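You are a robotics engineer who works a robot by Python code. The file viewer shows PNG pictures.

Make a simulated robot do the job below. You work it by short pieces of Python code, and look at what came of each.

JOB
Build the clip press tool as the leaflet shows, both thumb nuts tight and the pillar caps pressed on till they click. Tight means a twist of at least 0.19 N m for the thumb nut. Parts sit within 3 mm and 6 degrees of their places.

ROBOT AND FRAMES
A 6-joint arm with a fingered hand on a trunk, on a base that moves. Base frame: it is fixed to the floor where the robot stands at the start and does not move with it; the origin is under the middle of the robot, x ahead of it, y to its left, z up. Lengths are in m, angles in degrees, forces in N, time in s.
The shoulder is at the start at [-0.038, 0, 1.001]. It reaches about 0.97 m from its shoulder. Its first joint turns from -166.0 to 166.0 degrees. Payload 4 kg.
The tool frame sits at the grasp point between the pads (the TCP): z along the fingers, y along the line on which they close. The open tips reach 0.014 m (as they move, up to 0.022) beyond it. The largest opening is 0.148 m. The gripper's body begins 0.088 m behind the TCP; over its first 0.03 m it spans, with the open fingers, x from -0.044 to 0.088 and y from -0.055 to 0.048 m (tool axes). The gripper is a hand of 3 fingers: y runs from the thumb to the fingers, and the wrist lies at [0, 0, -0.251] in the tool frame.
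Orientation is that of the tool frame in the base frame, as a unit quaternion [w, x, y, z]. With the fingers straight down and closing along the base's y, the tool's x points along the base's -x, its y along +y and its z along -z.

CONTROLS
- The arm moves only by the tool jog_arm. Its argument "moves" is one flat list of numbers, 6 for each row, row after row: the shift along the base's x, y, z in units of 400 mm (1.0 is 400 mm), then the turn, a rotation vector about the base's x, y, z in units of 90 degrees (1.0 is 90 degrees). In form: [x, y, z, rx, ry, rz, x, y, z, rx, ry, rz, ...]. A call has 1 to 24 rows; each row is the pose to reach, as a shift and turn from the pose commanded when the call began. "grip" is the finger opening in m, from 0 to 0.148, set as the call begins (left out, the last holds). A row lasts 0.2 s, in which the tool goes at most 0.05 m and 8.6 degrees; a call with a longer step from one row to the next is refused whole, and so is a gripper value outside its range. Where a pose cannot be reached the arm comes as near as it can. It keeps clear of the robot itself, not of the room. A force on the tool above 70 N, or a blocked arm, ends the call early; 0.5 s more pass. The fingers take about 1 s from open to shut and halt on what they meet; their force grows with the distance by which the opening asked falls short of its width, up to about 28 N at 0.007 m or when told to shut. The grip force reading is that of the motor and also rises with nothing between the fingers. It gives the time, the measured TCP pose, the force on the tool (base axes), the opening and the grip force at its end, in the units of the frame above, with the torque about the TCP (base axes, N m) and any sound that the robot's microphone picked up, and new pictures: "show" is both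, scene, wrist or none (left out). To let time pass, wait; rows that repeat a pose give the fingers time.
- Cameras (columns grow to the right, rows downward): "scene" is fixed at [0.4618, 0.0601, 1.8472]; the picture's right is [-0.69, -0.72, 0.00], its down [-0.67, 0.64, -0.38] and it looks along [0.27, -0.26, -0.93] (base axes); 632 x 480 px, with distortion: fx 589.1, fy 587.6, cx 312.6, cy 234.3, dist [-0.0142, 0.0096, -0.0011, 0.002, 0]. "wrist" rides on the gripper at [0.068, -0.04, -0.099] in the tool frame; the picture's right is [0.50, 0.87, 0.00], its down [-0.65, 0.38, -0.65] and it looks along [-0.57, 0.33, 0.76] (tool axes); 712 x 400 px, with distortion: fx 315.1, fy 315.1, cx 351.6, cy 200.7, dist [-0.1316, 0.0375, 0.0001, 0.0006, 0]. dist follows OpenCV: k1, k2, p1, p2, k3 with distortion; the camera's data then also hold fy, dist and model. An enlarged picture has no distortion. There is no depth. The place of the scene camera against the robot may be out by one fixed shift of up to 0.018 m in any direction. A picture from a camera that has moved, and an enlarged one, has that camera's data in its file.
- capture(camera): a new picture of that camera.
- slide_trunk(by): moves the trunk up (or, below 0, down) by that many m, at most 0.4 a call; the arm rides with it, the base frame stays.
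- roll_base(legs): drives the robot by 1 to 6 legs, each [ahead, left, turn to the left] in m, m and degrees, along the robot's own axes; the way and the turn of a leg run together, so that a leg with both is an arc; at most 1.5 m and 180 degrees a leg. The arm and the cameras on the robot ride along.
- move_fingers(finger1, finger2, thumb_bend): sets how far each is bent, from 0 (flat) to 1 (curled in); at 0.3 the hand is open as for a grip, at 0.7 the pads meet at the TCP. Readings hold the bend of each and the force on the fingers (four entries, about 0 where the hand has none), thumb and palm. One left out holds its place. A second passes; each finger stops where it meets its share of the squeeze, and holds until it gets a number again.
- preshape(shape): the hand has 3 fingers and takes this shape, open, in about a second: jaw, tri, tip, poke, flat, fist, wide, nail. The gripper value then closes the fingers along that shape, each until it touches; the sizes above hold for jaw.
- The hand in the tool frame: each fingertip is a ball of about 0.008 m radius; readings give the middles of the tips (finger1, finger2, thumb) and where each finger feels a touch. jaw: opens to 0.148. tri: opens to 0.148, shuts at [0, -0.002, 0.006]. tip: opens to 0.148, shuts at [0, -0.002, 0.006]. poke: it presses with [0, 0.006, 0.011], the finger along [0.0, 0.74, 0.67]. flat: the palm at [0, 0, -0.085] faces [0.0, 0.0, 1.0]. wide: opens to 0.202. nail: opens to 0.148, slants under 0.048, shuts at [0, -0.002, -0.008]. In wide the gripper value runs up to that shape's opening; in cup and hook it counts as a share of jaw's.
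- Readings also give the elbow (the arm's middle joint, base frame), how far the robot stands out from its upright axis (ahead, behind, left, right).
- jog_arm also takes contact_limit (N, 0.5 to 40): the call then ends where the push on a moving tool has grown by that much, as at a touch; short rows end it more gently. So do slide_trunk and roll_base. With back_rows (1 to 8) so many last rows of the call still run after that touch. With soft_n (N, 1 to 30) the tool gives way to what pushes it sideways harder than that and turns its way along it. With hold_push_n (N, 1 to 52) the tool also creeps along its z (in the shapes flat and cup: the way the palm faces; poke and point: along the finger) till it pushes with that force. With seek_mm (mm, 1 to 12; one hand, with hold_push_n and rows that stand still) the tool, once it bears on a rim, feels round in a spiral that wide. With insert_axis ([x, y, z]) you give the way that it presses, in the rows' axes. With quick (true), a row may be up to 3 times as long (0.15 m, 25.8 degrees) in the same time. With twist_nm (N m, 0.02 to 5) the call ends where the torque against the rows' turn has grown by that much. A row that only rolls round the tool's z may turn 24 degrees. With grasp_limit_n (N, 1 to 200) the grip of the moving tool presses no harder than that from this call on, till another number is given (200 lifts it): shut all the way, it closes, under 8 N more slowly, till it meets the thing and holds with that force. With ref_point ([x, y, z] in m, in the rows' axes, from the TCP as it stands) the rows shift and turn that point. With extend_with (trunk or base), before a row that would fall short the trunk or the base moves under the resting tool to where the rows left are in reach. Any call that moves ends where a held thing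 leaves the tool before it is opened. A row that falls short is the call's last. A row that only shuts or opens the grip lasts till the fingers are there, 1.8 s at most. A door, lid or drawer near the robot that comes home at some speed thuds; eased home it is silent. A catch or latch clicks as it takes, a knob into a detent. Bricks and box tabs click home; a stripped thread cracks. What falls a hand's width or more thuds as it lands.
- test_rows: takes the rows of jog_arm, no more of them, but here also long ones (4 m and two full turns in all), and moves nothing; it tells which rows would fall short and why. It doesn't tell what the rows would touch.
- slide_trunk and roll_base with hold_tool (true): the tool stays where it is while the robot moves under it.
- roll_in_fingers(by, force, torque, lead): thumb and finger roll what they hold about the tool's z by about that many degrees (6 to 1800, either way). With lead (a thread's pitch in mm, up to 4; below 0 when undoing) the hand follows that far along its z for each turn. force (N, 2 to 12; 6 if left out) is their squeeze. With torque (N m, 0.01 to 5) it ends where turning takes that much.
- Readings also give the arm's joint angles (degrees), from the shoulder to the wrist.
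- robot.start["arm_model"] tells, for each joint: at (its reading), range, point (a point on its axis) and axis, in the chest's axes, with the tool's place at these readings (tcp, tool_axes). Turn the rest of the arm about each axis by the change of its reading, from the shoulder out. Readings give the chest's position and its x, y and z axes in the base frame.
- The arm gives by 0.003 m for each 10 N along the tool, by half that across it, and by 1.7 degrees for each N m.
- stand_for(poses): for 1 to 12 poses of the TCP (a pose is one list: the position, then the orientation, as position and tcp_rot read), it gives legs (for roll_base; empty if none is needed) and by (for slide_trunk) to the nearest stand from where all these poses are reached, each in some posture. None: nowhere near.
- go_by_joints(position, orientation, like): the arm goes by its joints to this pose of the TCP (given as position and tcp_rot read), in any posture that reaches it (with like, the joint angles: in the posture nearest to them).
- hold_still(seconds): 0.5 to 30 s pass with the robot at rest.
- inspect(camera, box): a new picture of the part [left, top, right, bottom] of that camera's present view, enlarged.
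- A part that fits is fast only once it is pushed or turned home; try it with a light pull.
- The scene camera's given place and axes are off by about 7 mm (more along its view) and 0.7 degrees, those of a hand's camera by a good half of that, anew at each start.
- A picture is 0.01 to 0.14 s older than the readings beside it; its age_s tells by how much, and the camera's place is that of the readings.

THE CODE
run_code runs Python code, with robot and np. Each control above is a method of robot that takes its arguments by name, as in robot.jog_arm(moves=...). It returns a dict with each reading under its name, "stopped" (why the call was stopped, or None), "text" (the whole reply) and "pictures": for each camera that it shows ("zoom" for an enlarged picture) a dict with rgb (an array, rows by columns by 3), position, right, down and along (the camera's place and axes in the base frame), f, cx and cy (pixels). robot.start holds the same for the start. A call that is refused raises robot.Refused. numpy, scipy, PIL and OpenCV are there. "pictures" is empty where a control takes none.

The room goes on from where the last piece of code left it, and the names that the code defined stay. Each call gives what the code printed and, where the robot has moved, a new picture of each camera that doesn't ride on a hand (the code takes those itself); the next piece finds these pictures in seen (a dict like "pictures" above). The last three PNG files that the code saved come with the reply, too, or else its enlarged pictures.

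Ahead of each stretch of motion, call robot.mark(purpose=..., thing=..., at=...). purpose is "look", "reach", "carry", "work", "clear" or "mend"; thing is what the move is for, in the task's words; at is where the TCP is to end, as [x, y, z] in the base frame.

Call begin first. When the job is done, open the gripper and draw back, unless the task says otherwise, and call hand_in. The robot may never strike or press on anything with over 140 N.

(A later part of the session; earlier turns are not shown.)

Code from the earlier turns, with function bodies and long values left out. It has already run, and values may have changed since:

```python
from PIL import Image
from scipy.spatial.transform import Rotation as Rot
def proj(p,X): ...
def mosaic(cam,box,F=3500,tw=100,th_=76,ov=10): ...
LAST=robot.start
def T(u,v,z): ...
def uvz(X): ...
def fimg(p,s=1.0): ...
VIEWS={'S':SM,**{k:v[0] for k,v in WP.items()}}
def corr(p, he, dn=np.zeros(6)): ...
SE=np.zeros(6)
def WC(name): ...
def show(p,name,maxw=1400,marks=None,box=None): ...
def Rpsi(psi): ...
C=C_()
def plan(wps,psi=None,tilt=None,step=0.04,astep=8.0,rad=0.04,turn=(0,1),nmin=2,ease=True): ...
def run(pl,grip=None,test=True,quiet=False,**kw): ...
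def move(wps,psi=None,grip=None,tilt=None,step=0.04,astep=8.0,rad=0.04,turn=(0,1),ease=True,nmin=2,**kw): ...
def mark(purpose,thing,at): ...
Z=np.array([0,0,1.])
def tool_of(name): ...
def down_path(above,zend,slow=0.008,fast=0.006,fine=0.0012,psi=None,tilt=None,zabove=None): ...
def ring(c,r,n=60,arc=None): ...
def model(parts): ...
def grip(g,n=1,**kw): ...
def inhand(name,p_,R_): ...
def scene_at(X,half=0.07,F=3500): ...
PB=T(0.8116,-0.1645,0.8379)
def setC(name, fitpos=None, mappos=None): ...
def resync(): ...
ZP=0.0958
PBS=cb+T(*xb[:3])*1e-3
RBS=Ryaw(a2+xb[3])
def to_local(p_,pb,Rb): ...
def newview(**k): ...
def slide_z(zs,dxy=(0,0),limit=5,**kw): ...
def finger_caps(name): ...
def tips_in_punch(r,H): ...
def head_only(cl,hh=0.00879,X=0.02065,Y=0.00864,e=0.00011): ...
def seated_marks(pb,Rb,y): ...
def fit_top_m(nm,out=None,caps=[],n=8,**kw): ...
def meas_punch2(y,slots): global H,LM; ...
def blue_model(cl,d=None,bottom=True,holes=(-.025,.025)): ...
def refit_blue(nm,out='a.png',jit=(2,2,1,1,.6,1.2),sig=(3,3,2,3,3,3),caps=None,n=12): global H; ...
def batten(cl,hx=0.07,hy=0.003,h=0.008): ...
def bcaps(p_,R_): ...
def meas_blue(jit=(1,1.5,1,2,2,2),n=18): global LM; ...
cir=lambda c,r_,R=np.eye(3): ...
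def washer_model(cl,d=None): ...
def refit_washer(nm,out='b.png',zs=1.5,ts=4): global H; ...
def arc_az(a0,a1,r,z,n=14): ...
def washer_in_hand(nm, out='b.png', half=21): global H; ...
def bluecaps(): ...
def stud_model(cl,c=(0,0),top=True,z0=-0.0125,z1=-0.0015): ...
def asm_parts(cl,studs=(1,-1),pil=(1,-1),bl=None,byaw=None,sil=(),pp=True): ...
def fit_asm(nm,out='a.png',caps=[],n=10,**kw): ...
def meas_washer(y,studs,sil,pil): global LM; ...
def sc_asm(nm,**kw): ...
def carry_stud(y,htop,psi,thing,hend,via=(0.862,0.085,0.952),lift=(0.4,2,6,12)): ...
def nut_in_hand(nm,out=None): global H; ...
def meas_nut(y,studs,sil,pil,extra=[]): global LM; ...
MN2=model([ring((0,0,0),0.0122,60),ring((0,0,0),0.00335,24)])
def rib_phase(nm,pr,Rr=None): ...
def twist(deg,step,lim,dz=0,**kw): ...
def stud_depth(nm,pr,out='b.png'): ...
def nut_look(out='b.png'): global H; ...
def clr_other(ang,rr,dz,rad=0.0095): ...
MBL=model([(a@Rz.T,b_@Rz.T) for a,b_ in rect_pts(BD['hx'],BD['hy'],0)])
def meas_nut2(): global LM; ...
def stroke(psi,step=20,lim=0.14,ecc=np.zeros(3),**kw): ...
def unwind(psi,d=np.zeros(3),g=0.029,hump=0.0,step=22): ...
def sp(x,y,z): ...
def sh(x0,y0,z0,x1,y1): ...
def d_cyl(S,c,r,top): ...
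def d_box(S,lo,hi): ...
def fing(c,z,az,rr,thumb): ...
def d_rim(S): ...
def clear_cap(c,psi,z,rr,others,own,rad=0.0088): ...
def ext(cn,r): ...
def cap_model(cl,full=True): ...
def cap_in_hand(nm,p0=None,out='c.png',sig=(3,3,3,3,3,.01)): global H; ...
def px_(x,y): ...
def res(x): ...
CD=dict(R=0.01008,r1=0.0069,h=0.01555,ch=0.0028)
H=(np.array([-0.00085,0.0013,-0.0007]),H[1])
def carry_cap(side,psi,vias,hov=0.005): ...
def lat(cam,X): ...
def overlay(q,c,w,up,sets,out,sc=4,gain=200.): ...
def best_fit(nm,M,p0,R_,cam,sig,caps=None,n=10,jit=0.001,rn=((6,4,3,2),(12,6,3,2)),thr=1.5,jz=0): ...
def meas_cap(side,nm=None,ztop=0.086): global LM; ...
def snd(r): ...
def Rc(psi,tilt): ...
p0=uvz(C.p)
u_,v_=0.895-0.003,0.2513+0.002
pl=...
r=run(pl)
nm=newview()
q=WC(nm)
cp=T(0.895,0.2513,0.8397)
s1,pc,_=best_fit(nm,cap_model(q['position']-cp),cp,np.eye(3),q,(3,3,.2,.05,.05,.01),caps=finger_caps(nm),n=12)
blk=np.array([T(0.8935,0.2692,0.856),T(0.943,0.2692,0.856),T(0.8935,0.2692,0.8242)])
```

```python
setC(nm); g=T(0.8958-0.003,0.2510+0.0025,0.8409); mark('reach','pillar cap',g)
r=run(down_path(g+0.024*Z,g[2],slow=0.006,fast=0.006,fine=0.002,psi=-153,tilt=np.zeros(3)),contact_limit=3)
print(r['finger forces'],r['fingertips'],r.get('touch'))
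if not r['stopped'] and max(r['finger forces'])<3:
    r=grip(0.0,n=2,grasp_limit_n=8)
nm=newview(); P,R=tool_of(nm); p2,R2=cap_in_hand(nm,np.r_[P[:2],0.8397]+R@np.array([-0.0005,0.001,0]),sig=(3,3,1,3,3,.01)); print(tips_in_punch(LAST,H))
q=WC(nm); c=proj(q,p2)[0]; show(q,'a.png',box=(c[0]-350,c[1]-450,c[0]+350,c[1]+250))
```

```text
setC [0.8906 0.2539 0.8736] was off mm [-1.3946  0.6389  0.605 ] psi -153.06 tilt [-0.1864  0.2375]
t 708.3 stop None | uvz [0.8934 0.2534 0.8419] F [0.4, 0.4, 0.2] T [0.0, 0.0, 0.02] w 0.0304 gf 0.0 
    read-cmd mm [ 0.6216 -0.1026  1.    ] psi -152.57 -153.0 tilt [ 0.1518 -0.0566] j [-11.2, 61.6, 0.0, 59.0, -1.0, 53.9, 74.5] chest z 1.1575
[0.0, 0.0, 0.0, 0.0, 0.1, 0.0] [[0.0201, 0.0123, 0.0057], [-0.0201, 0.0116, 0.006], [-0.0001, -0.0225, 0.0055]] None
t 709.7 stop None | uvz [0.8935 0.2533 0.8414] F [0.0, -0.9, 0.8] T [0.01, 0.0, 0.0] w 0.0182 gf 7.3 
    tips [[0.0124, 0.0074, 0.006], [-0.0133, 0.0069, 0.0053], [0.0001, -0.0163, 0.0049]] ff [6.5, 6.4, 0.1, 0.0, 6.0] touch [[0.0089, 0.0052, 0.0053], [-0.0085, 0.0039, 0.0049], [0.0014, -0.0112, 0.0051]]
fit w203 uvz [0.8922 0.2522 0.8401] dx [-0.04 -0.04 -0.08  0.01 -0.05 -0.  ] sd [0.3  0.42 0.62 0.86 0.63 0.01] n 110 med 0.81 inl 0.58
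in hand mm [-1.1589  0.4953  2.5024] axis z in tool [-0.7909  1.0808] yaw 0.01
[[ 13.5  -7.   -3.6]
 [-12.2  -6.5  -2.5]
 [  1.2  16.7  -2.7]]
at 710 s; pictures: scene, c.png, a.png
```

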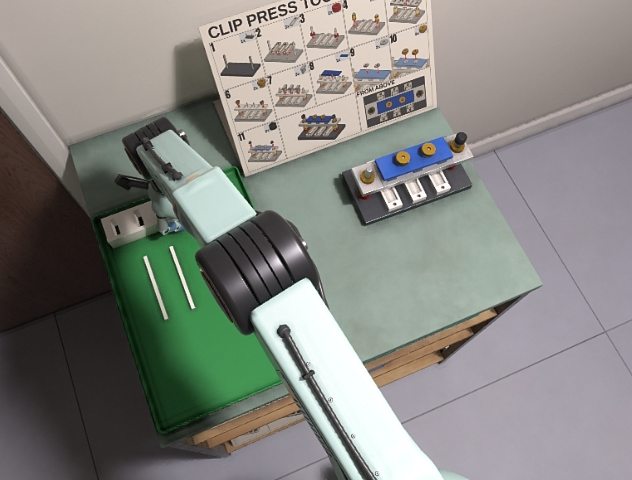

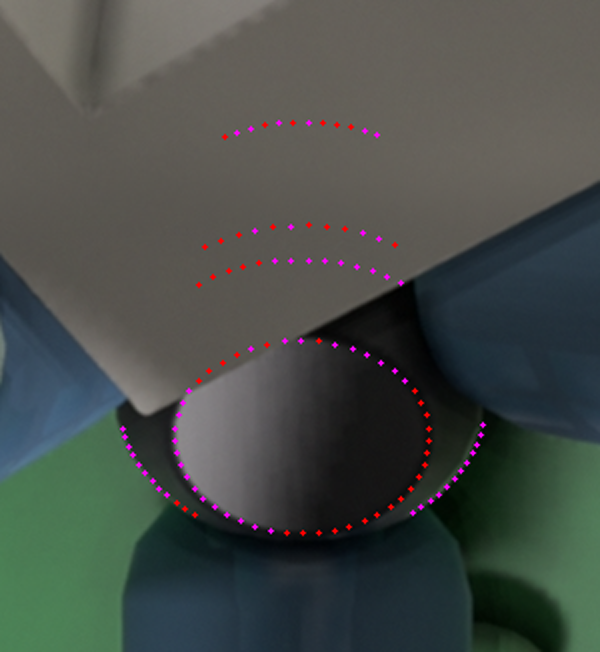

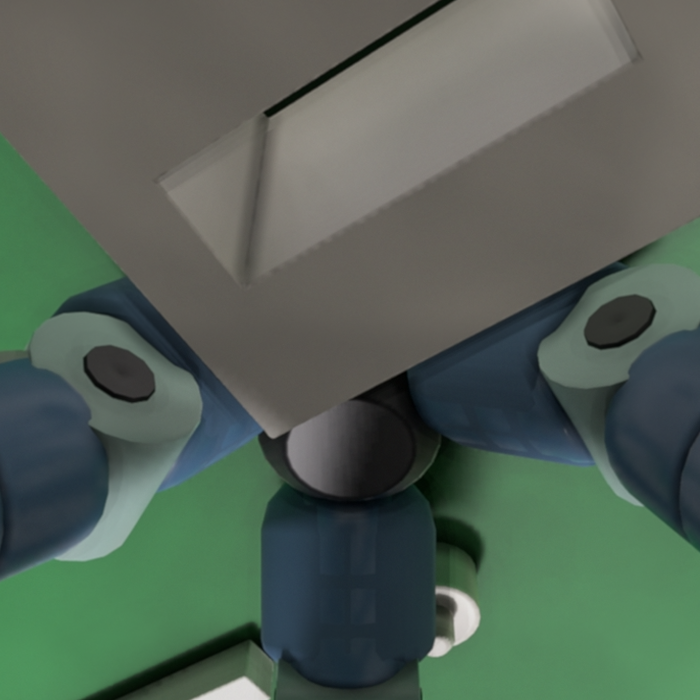

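```python
H=(np.array([-0.0003,0.0001,0.0010]),H[1]); resync()
r=carry_cap(1,-180,[(0.862,0.16,0.94),(0.825,0.03,0.966)],hov=0.005)
print(LAST['finger forces'],LAST['fingertips'])
meas_cap(1)
```

```text
[[0.893, 0.253, 0.842], [0.893, 0.253, 0.844], [0.893, 0.253, 0.848], [0.893, 0.253, 0.855], [0.893, 0.253, 0.874], [0.888, 0.235, 0.903], [0.877, 0.204, 0.919], [0.866, 0.171, 0.933], [0.856, 0.138, 0.944], [0.846, 0.103, 0.951], [0.836, 0.069, 0.958], [0.828, 0.033, 0.963], [0.822, -0.003, 0.966], [0.818, -0.04, 0.967], [0.814, -0.069, 0.966], [0.814, -0.074, 0.957], [0.814, -0.074, 0.955]]
t 713.4 stop None | uvz [ 0.8158 -0.0755  0.9563] F [-0.4, -0.3, -0.6] T [0.0, -0.01, 0.01] w 0.0182 gf 8.4 
    read-cmd mm [ 2.0134 -1.0789  1.05  ] psi -180.2 -180 tilt [-0.1339  0.0912] j [19.3, 42.0, 0.0, 78.9, 2.0, 53.9, 69.8] chest z 1.1575
[7.4, 6.4, 0.0, 0.0, 6.2, 0.0] [[0.0144, 0.007, 0.0066], [-0.0133, 0.0069, 0.0053], [0.0001, -0.0163, 0.0049]]
fit w204 uvz [ 0.8128 -0.0751  0.9536] dx [-0.05 -0.03 -0.09 -0.1   0.06 -0.  ] sd [0.16 0.12 0.25 0.58 0.44 0.01] n 110 med 0.52 inl 0.69
in hand mm [-0.7444 -0.1141  2.4407] axis z in tool [ 0.3904 -2.372 ] yaw 0.01
wrist: scores 0.78 0.96 bottom-top [-0.97 -0.92  4.9 ] lateral 0.31 axis [0.3722 2.5047]
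scene: scores 0.6 0.93 lateral -0.74 pillar shift 0.16 >> offset [-0.43 -0.6 ] or [-0.58 -0.69] scene dz [ 1.7764 -0.5067  0.0001]
at 713 s; pictures: scene, a.png, b.png
```

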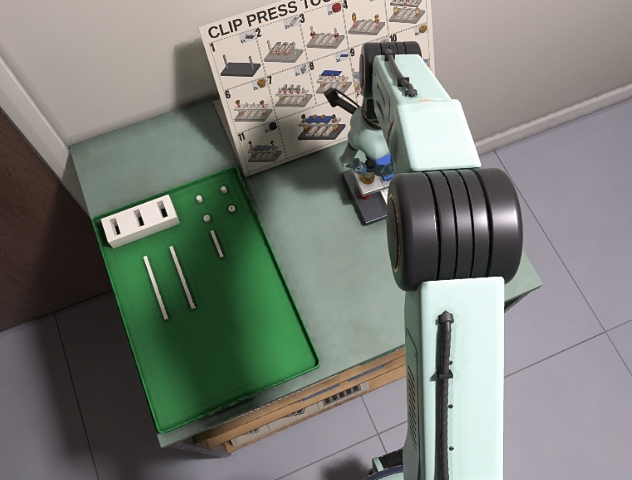

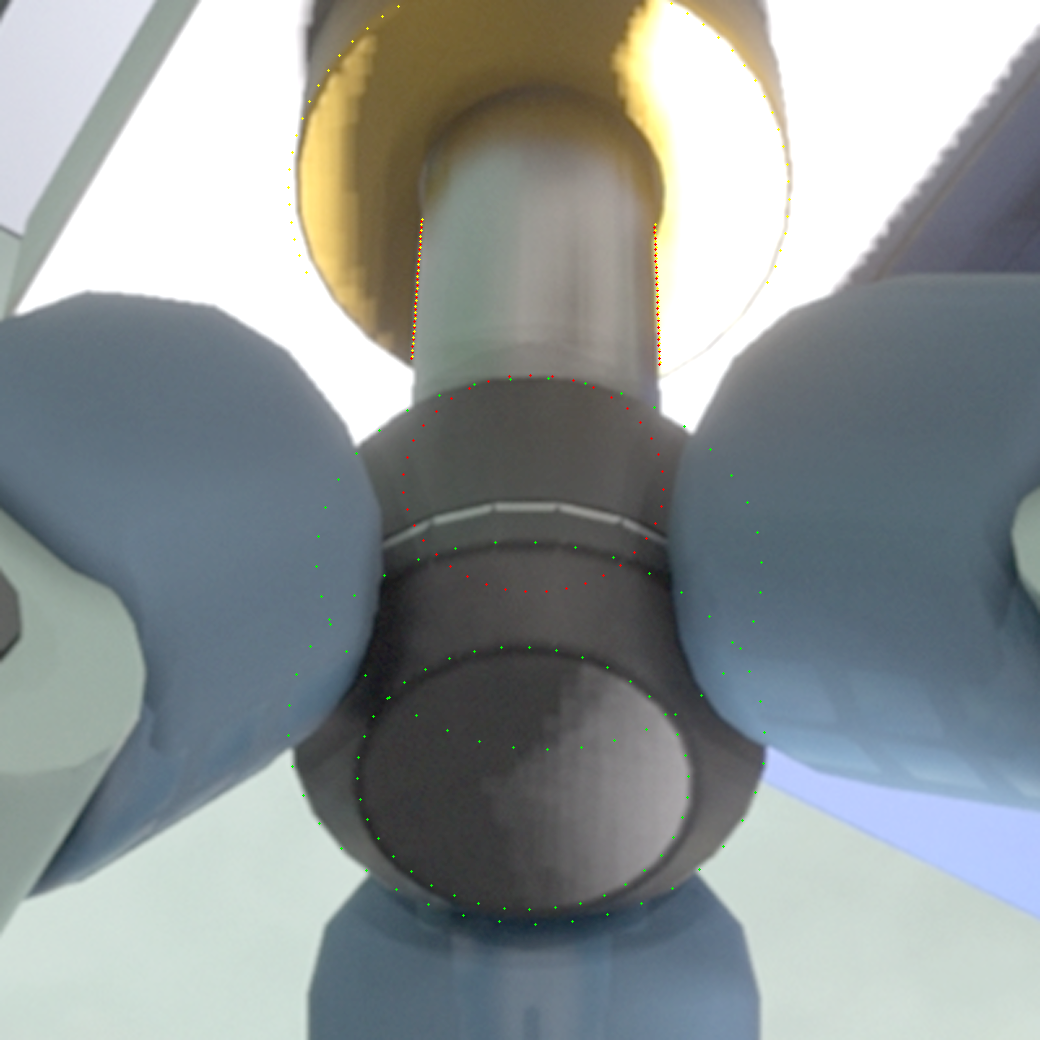

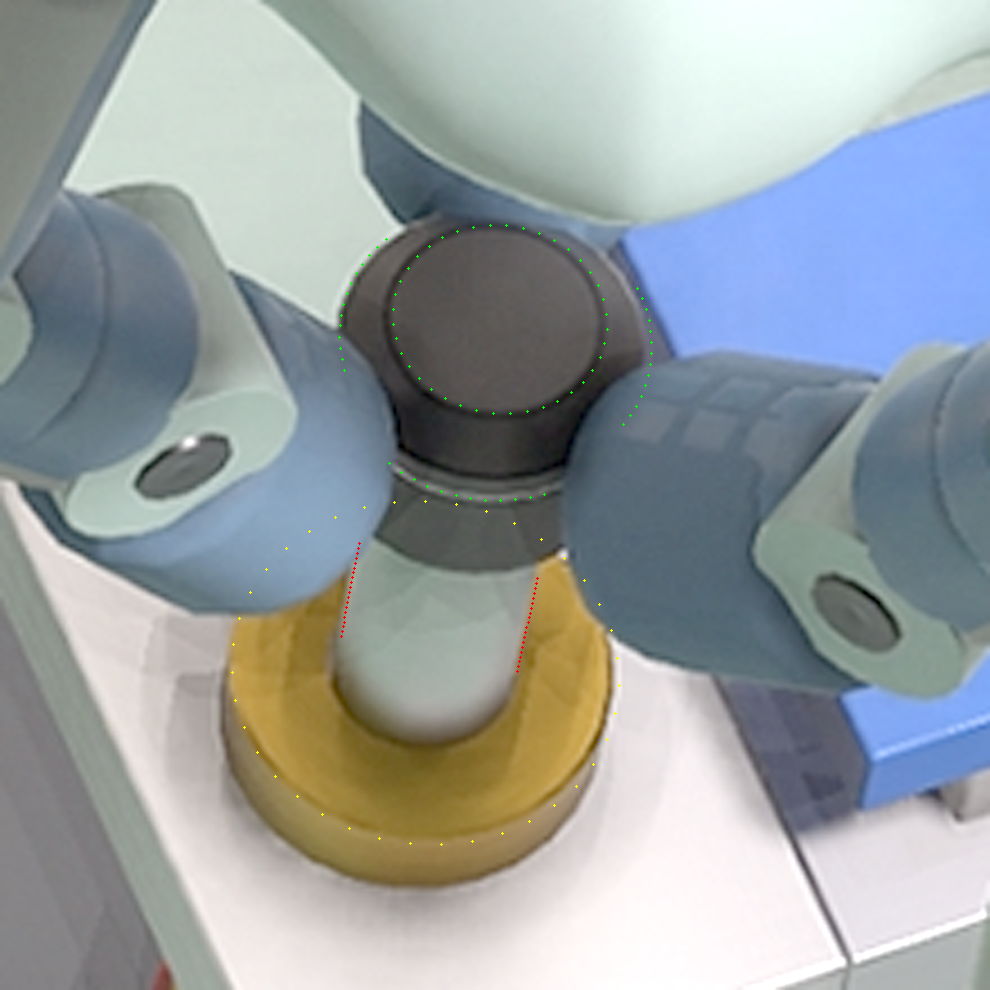

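```python
r=slide_z([1.5,3,4.5,5.5,6.5,7.5,9,10.5,12,13.5,15,16.5,18],dxy=(0.0004,0.0005),limit=4); snd(r)
meas_cap(1,ztop=0.078)
```

```text
t 716.6 stop stopped in row 13: the force on the tool changed by as much as was asked; the commanded pose now lies on the row's line, as far along as the tool got | uvz [ 0.8142 -0.0756  0.942 ] F [-0.6, 0.3, 2.0] T [-0.02, -0.01, 0.04] w 0.0192 gf 7.7 
    stopped in row 13: the force on the tool changed by as much as was asked; the commanded pose now lies on the row's line, as far along as the tool got
went mm 13.25 [8.2, 7.1, 0.1, 0.0, 7.3, 0.1] [[0.0132, 0.0084, 0.0057], [-0.0133, 0.0069, 0.0053], [0.0001, -0.0163, 0.0049]]
   extra: ["stopped in row 13: the force on the tool changed by as much as was asked; the commanded pose now lies on the row's line, as far along as the tool got"]
fit w205 uvz [ 0.8133 -0.0745  0.9395] dx [ 0.06  0.05  0.06 -0.23  0.13 -0.  ] sd [0.18 0.13 0.27 0.61 0.44 0.01] n 110 med 0.63 inl 0.65
in hand mm [-0.8941  0.2028  1.8173] axis z in tool [-0.2308 -2.0232] yaw -0.01
wrist: scores 0.53 0.51 bottom-top [-1.04 -0.6  -9.76] lateral -0.01 axis [-0.2935  2.2671]
scene: scores 0.65 0.74 lateral -0.1 pillar shift -0.73 >> offset [-0.11 -0.05] or [0.59 0.36] scene dz [ 2.2602 -0.335   0.0001]
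at 717 s; pictures: scene, a.png, b.png
```

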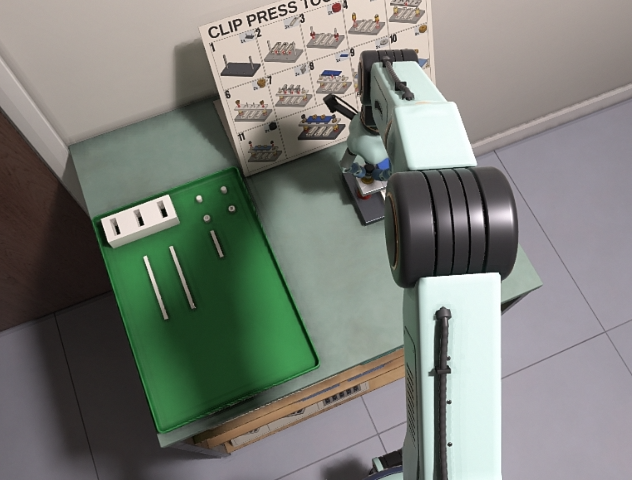

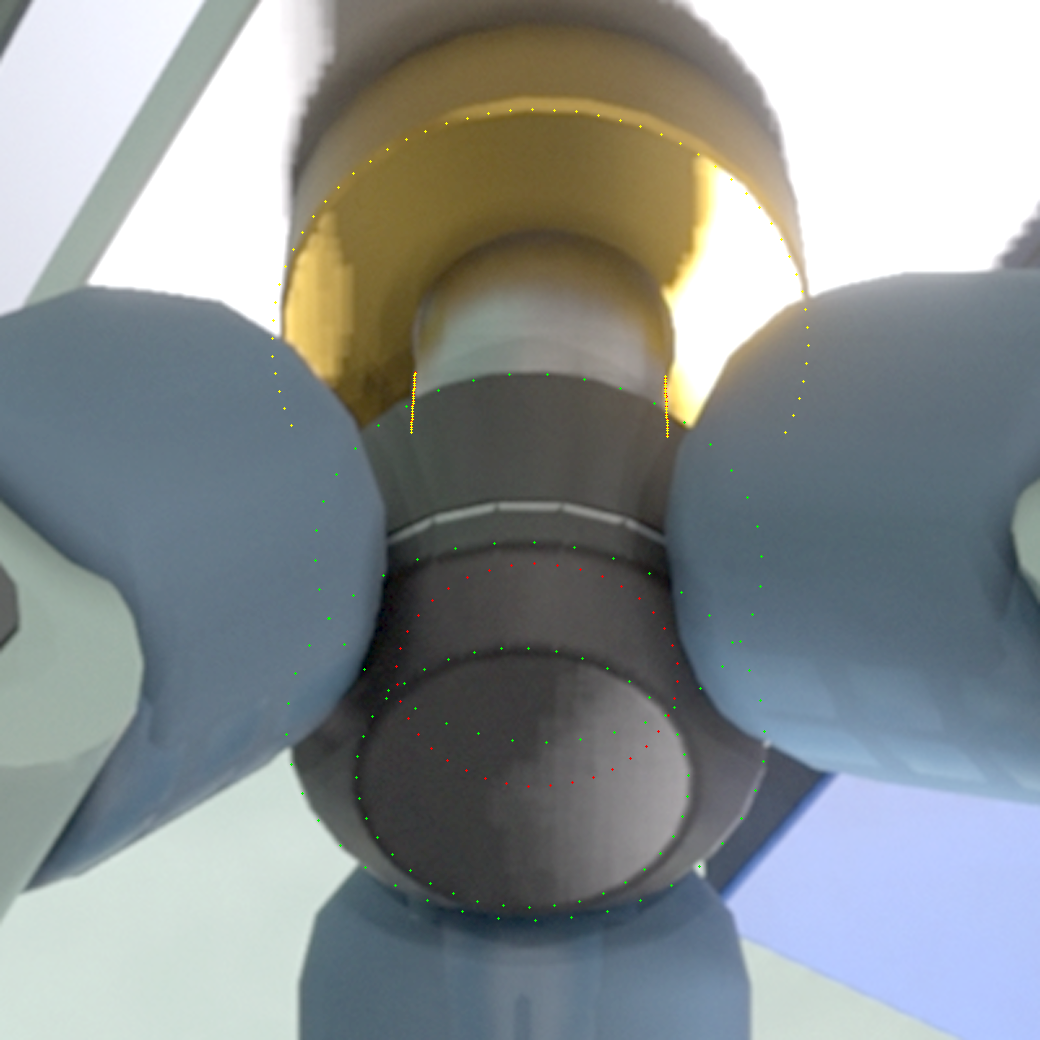

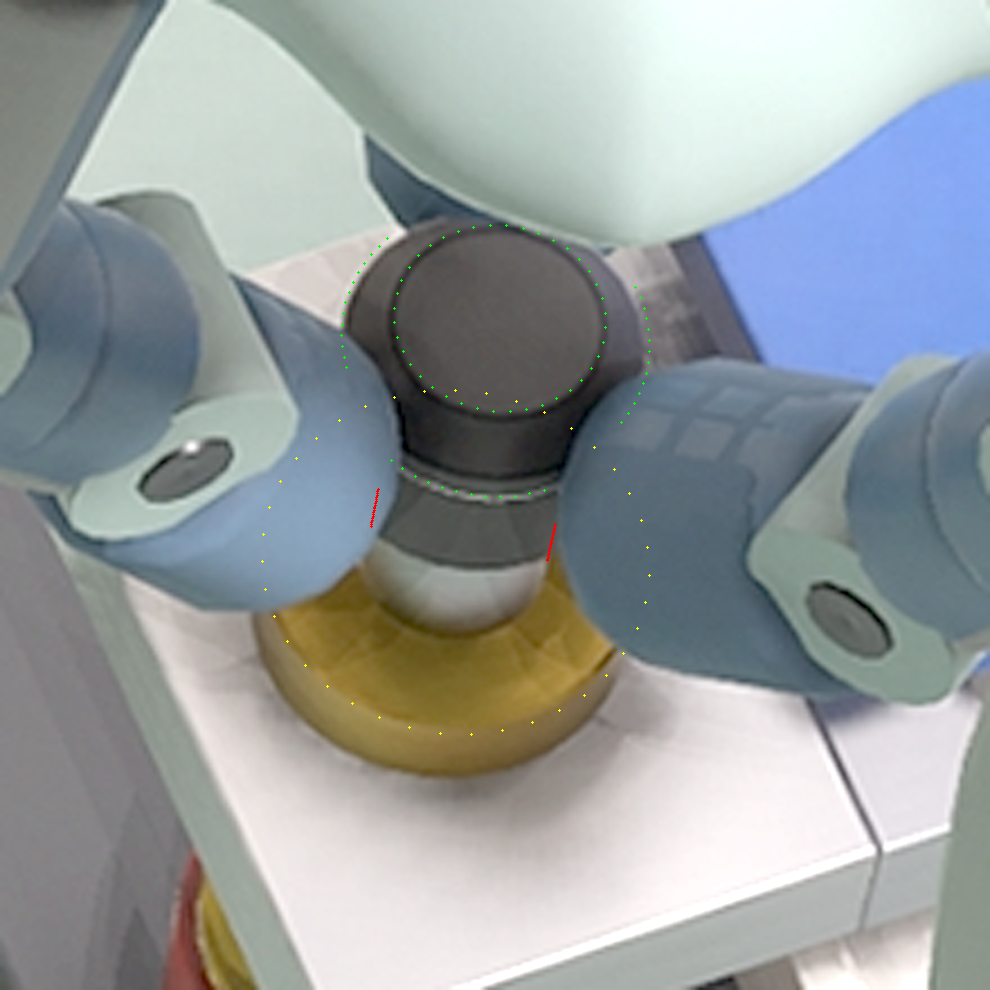

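```python
mark('work','pillar cap',C.p-0.004*Z)
r=grip(0.0,n=2,grasp_limit_n=200); snd(r)
r=slide_z([1,2,3,4,5,6,7,8],limit=25); snd(r)
```

```text
t 717.2 stop None | uvz [ 0.8143 -0.0756  0.9418] F [0.1, 0.2, 0.4] T [0.0, 0.01, 0.02] w 0.018 gf 28.5 
    tips [[0.0132, 0.0084, 0.0057], [-0.0121, 0.006, 0.0053], [-0.0001, -0.0142, 0.0038]] ff [24.1, 23.7, 0.1, 0.0, 23.8] touch [[0.0087, 0.0056, 0.0048], [-0.0075, 0.0035, 0.005], [0.0001, -0.0095, 0.004]]
   extra: []
t 719.2 stop None | uvz [ 0.8145 -0.074   0.9384] F [1.8, 1.8, 10.4] T [-0.04, -0.02, 0.01] w 0.0186 gf 27.8 
    read-cmd mm [0.3186 1.6336 4.4   ] psi -180.09 -180 tilt [-0.2251 -0.043 ] j [19.2, 43.6, 0.0, 79.4, 2.0, 51.7, 69.9] chest z 1.1572
went mm 8.0 [27.1, 24.9, 0.1, 0.0, 27.9, 0.0] [[0.0122, 0.0085, 0.0047], [-0.0121, 0.006, 0.0053], [-0.0001, -0.0142, 0.0038]]
   extra: ['heard: snap']
at 719 s; pictures: scene
```

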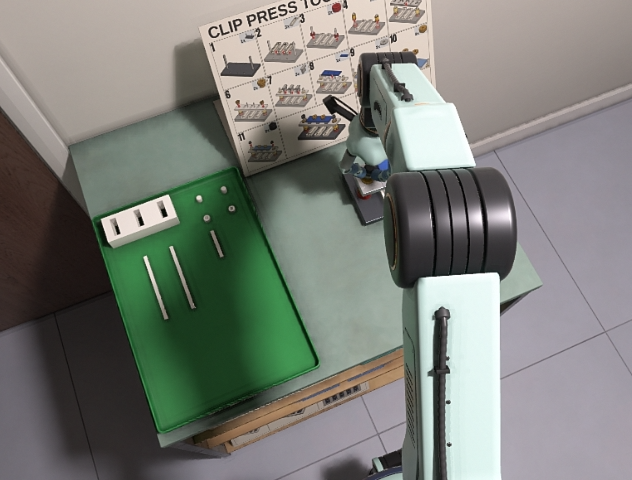

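```python
r=run([(C.p+z*1e-3*Z,C.psi,C.tilt) for z in (3,5.5,7,8,8,8)],grip=0.0,grasp_limit_n=14); snd(r); print(r.get('mean force'),r['finger forces'])
meas_cap(1,ztop=0.076)
```

```text
t 720.5 stop None | uvz [ 0.8144 -0.0748  0.9402] F [0.2, 0.6, -0.8] T [0.05, -0.05, -0.04] w 0.0174 gf 14.4 
    read-cmd mm [ 0.2057  0.8353 -1.8   ] psi -180.2 -180 tilt [-0.1126 -0.0214] j [19.2, 43.3, 0.0, 79.4, 2.1, 52.1, 69.9] chest z 1.1566
   extra: []
[0.03, 0.46, -0.95] [14.7, 10.9, 0.1, 0.0, 11.9, 0.0]
fit w206 uvz [ 0.813  -0.0756  0.938 ] dx [-0.12 -0.04 -0.27 -0.57 -0.04  0.  ] sd [0.18 0.13 0.28 0.6  0.4  0.01] n 110 med 0.76 inl 0.6
in hand mm [-0.5326  0.7931  1.462 ] axis z in tool [-1.1576 -0.3632] yaw -0.0
wrist: scores 0.47 0.45 bottom-top [ -1.27  -0.65 -11.39] lateral -0.09 axis [-1.1465  0.5638]
scene: scores 0.6 0.18 lateral -0.13 pillar shift -0.67 >> offset [-0.21 -0.02] or [0.42 0.36] scene dz [ 2.5342 -0.351   0.0001]
at 721 s; pictures: scene, a.png, b.png
```

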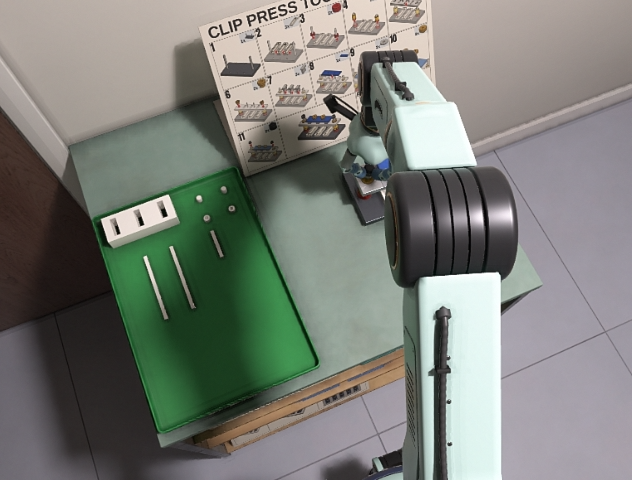

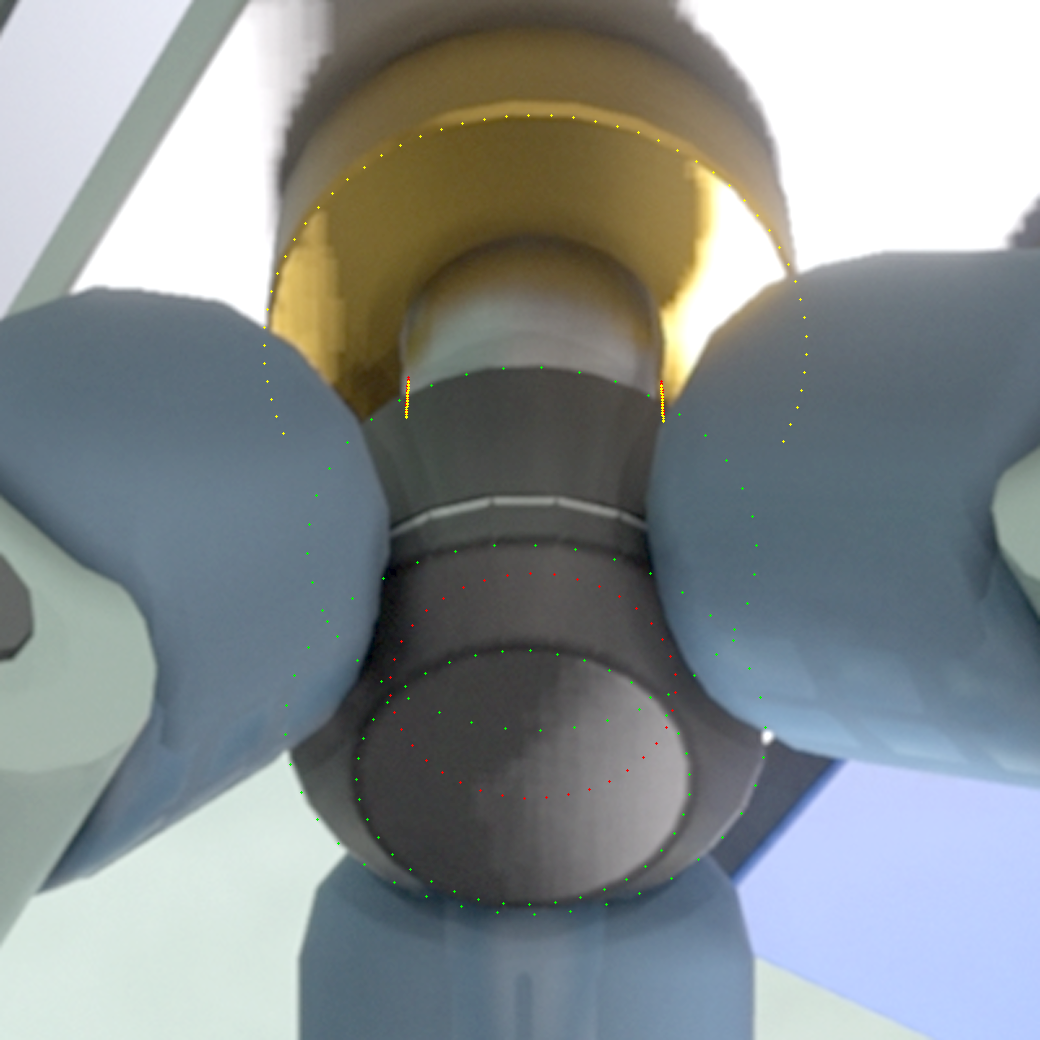

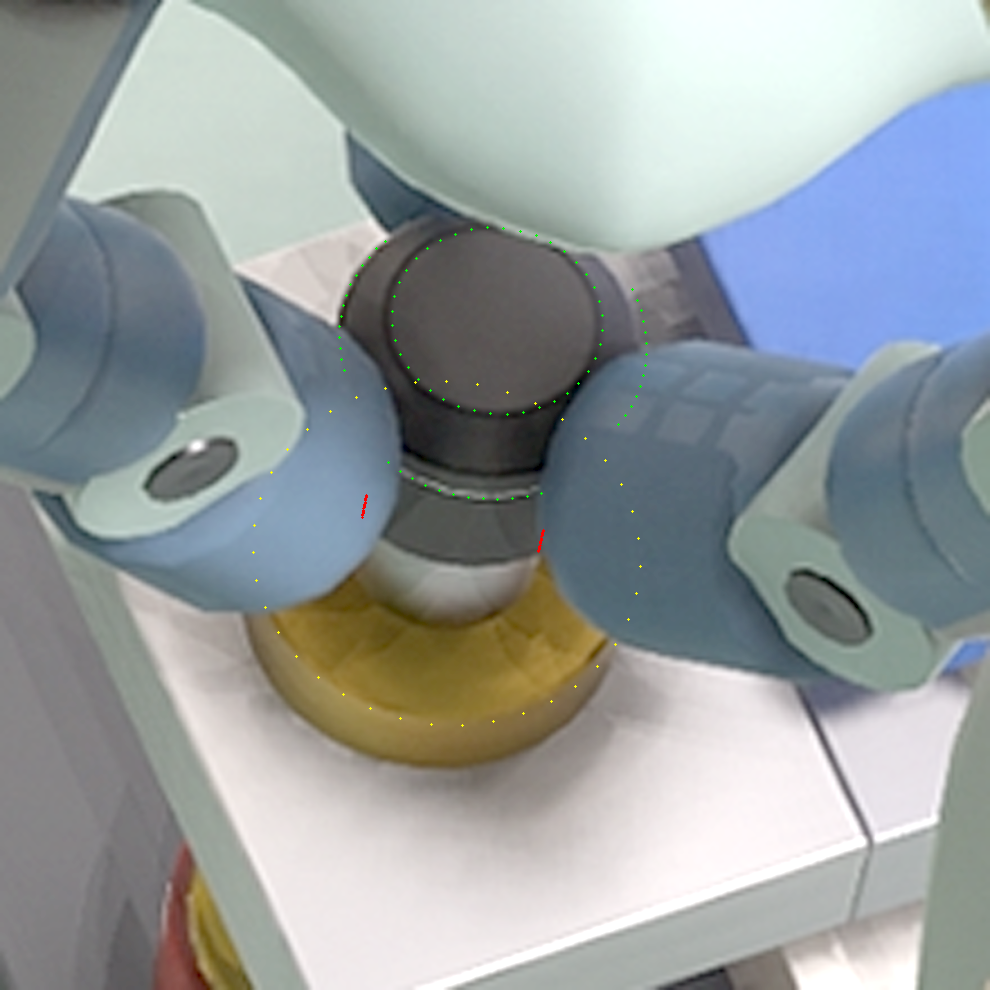

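```python
resync(); p0=uvz(C.p); end=T(0.72,0.13,1.03); mark('clear','pillar cap',end)
r=grip(0.034,n=2,grasp_limit_n=200); snd(r)
r=move([T(p0[0],p0[1],0.99),end],tilt=np.zeros(3),rad=0.025,grip=0.07); snd(r)
qs_=scene_at(PB+0.04*Z,0.16,F=3500); Image.fromarray(qs_['rgb']).save('a.png')
ql=corr(mosaic('scene',[285,70,435,150],F=3500),SE); Image.fromarray(ql['rgb']).save('b.png')
```

```text
t 721.7 stop None | uvz [ 0.8144 -0.0748  0.9406] F [0.1, 0.4, -0.6] T [0.0, 0.0, -0.02] w 0.0337 gf 0.1 
    tips [[0.0214, 0.0123, 0.006], [-0.0222, 0.013, 0.0059], [0.0005, -0.0251, 0.006]] ff [0.0, 0.1, 0.0, 0.0, 0.0] touch None
   extra: []
t 723.9 stop None | uvz [0.7192 0.1312 1.0306] F [-0.7, 0.5, 0.1] T [-0.02, -0.01, 0.0] w 0.0697 gf 0.0 
    read-cmd mm [-0.8472  1.2024  0.6   ] psi -180.09 -180.2 tilt [-0.3592  0.0481] j [-1.3, 18.7, 0.0, 106.8, -0.6, 49.0, 91.9] chest z 1.1566
   extra: []
at 724 s; pictures: scene, a.png, b.png
```

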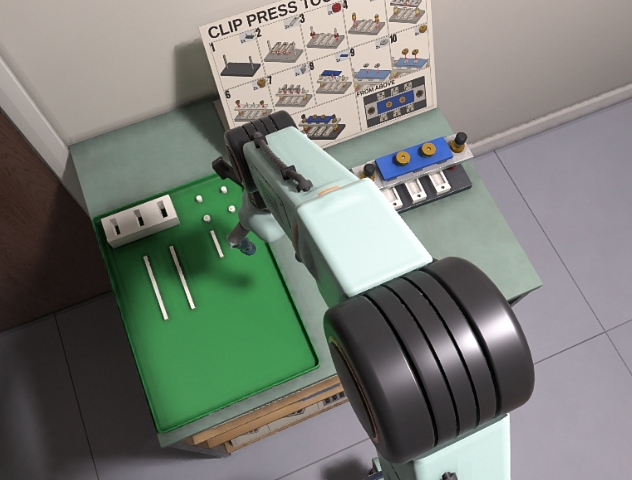

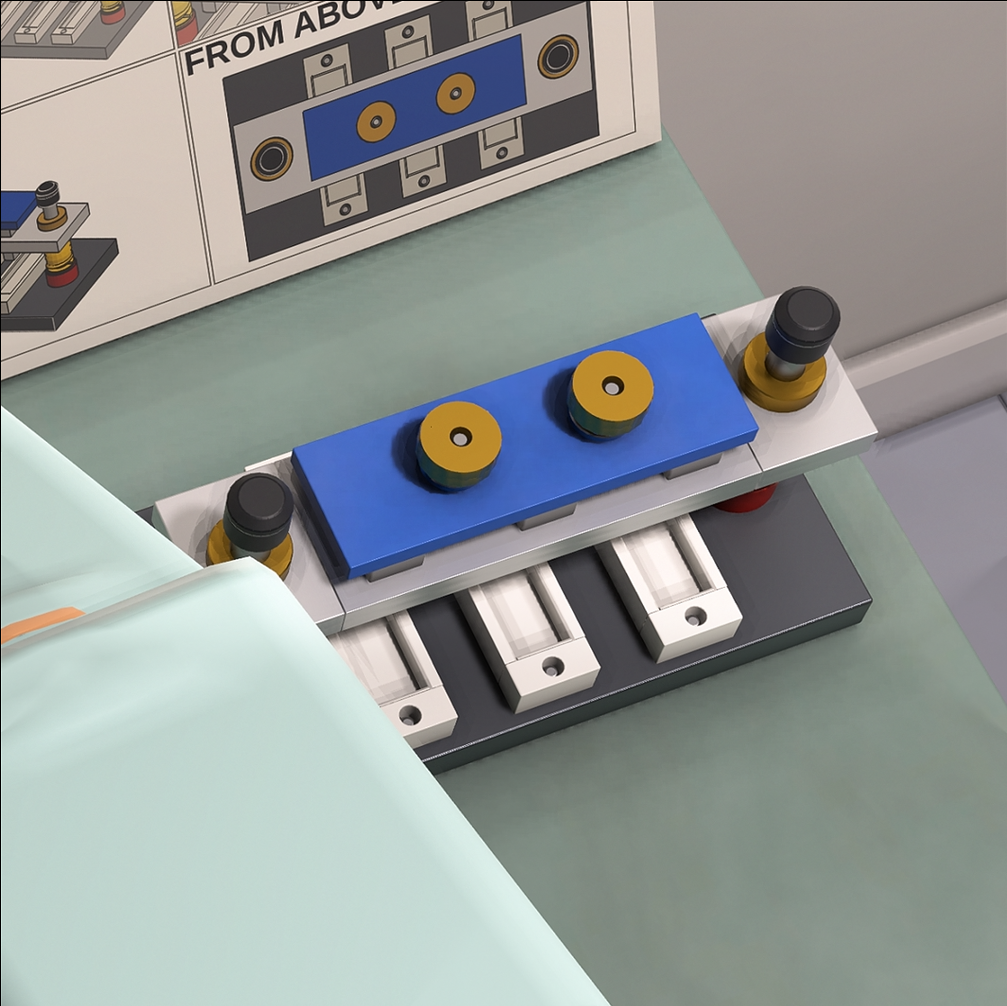

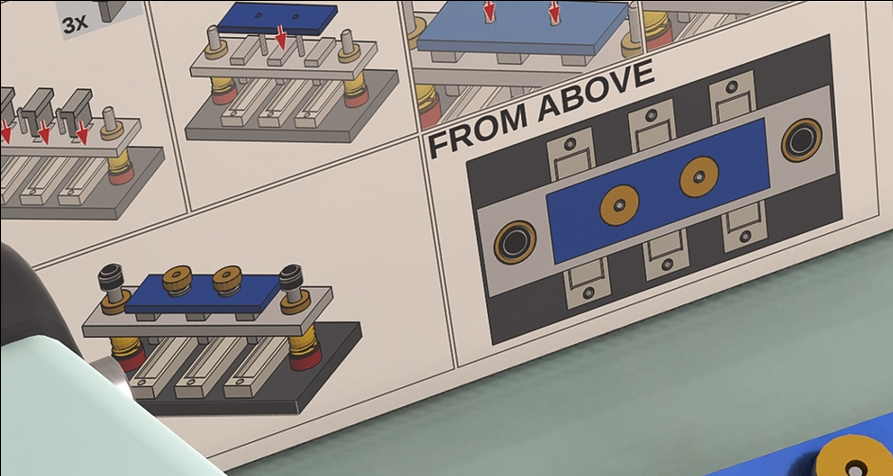

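```python
fimg(qs_)
for name,loc,M in (('cap L',np.array([0,0.09,ZP+0.0056]),model([ring((0,0,0),CD['r1'],40)])),('cap R',np.array([0,-0.09,ZP+0.0056]),model([ring((0,0,0),CD['r1'],40)])),('nut L',np.array([0,0.025,0.0962]),MN2),('nut R',np.array([0,-0.025,0.0962]),MN2)):
    s1,p_,_=best_fit('S',M,PBS+RBS@loc,RBS,qs_,(2,2,.02,.02,.02,.01),rn=((4,3,2),(8,4,3,2)))
    print(name,round(s1,2),'off place mm',((to_local(p_,PBS,RBS)-loc)*1000).round(1))
s1,p_,R_=best_fit('S',MBL,PBS+RBS@np.array([0,0,0.0792]),RBS,qs_,(2,2,.02,.02,.02,1),rn=((4,3,2),(8,4,3,2)))
print('blue',round(s1,2),(to_local(p_,PBS,RBS)*1000).round(1),Rot.from_matrix(RBS.T@R_).as_rotvec(degrees=True).round(1))
print(LAST['contact_force'],LAST['finger forces'],LAST['gripper_width'])
```

```text
cap L 0.68 off place mm [ 0.1 -0.4  0. ]
cap R 0.6 off place mm [ 0.6 -0.8  0. ]
nut L 0.94 off place mm [ 0.3 -0.4 -0. ]
nut R 0.94 off place mm [-0.1 -0.4 -0. ]
blue 0.95 [ 0.6 -0.3 79.2] [ 0.   0.  -0.6]
[-0.7, 0.5, 0.1] [0.0, 0.0, 0.0, 0.0, 0.1, 0.0] 0.0697
at 724 s; pictures: none, as the robot has not moved
```

Request:
hand_in()

```text
Handed in.
```

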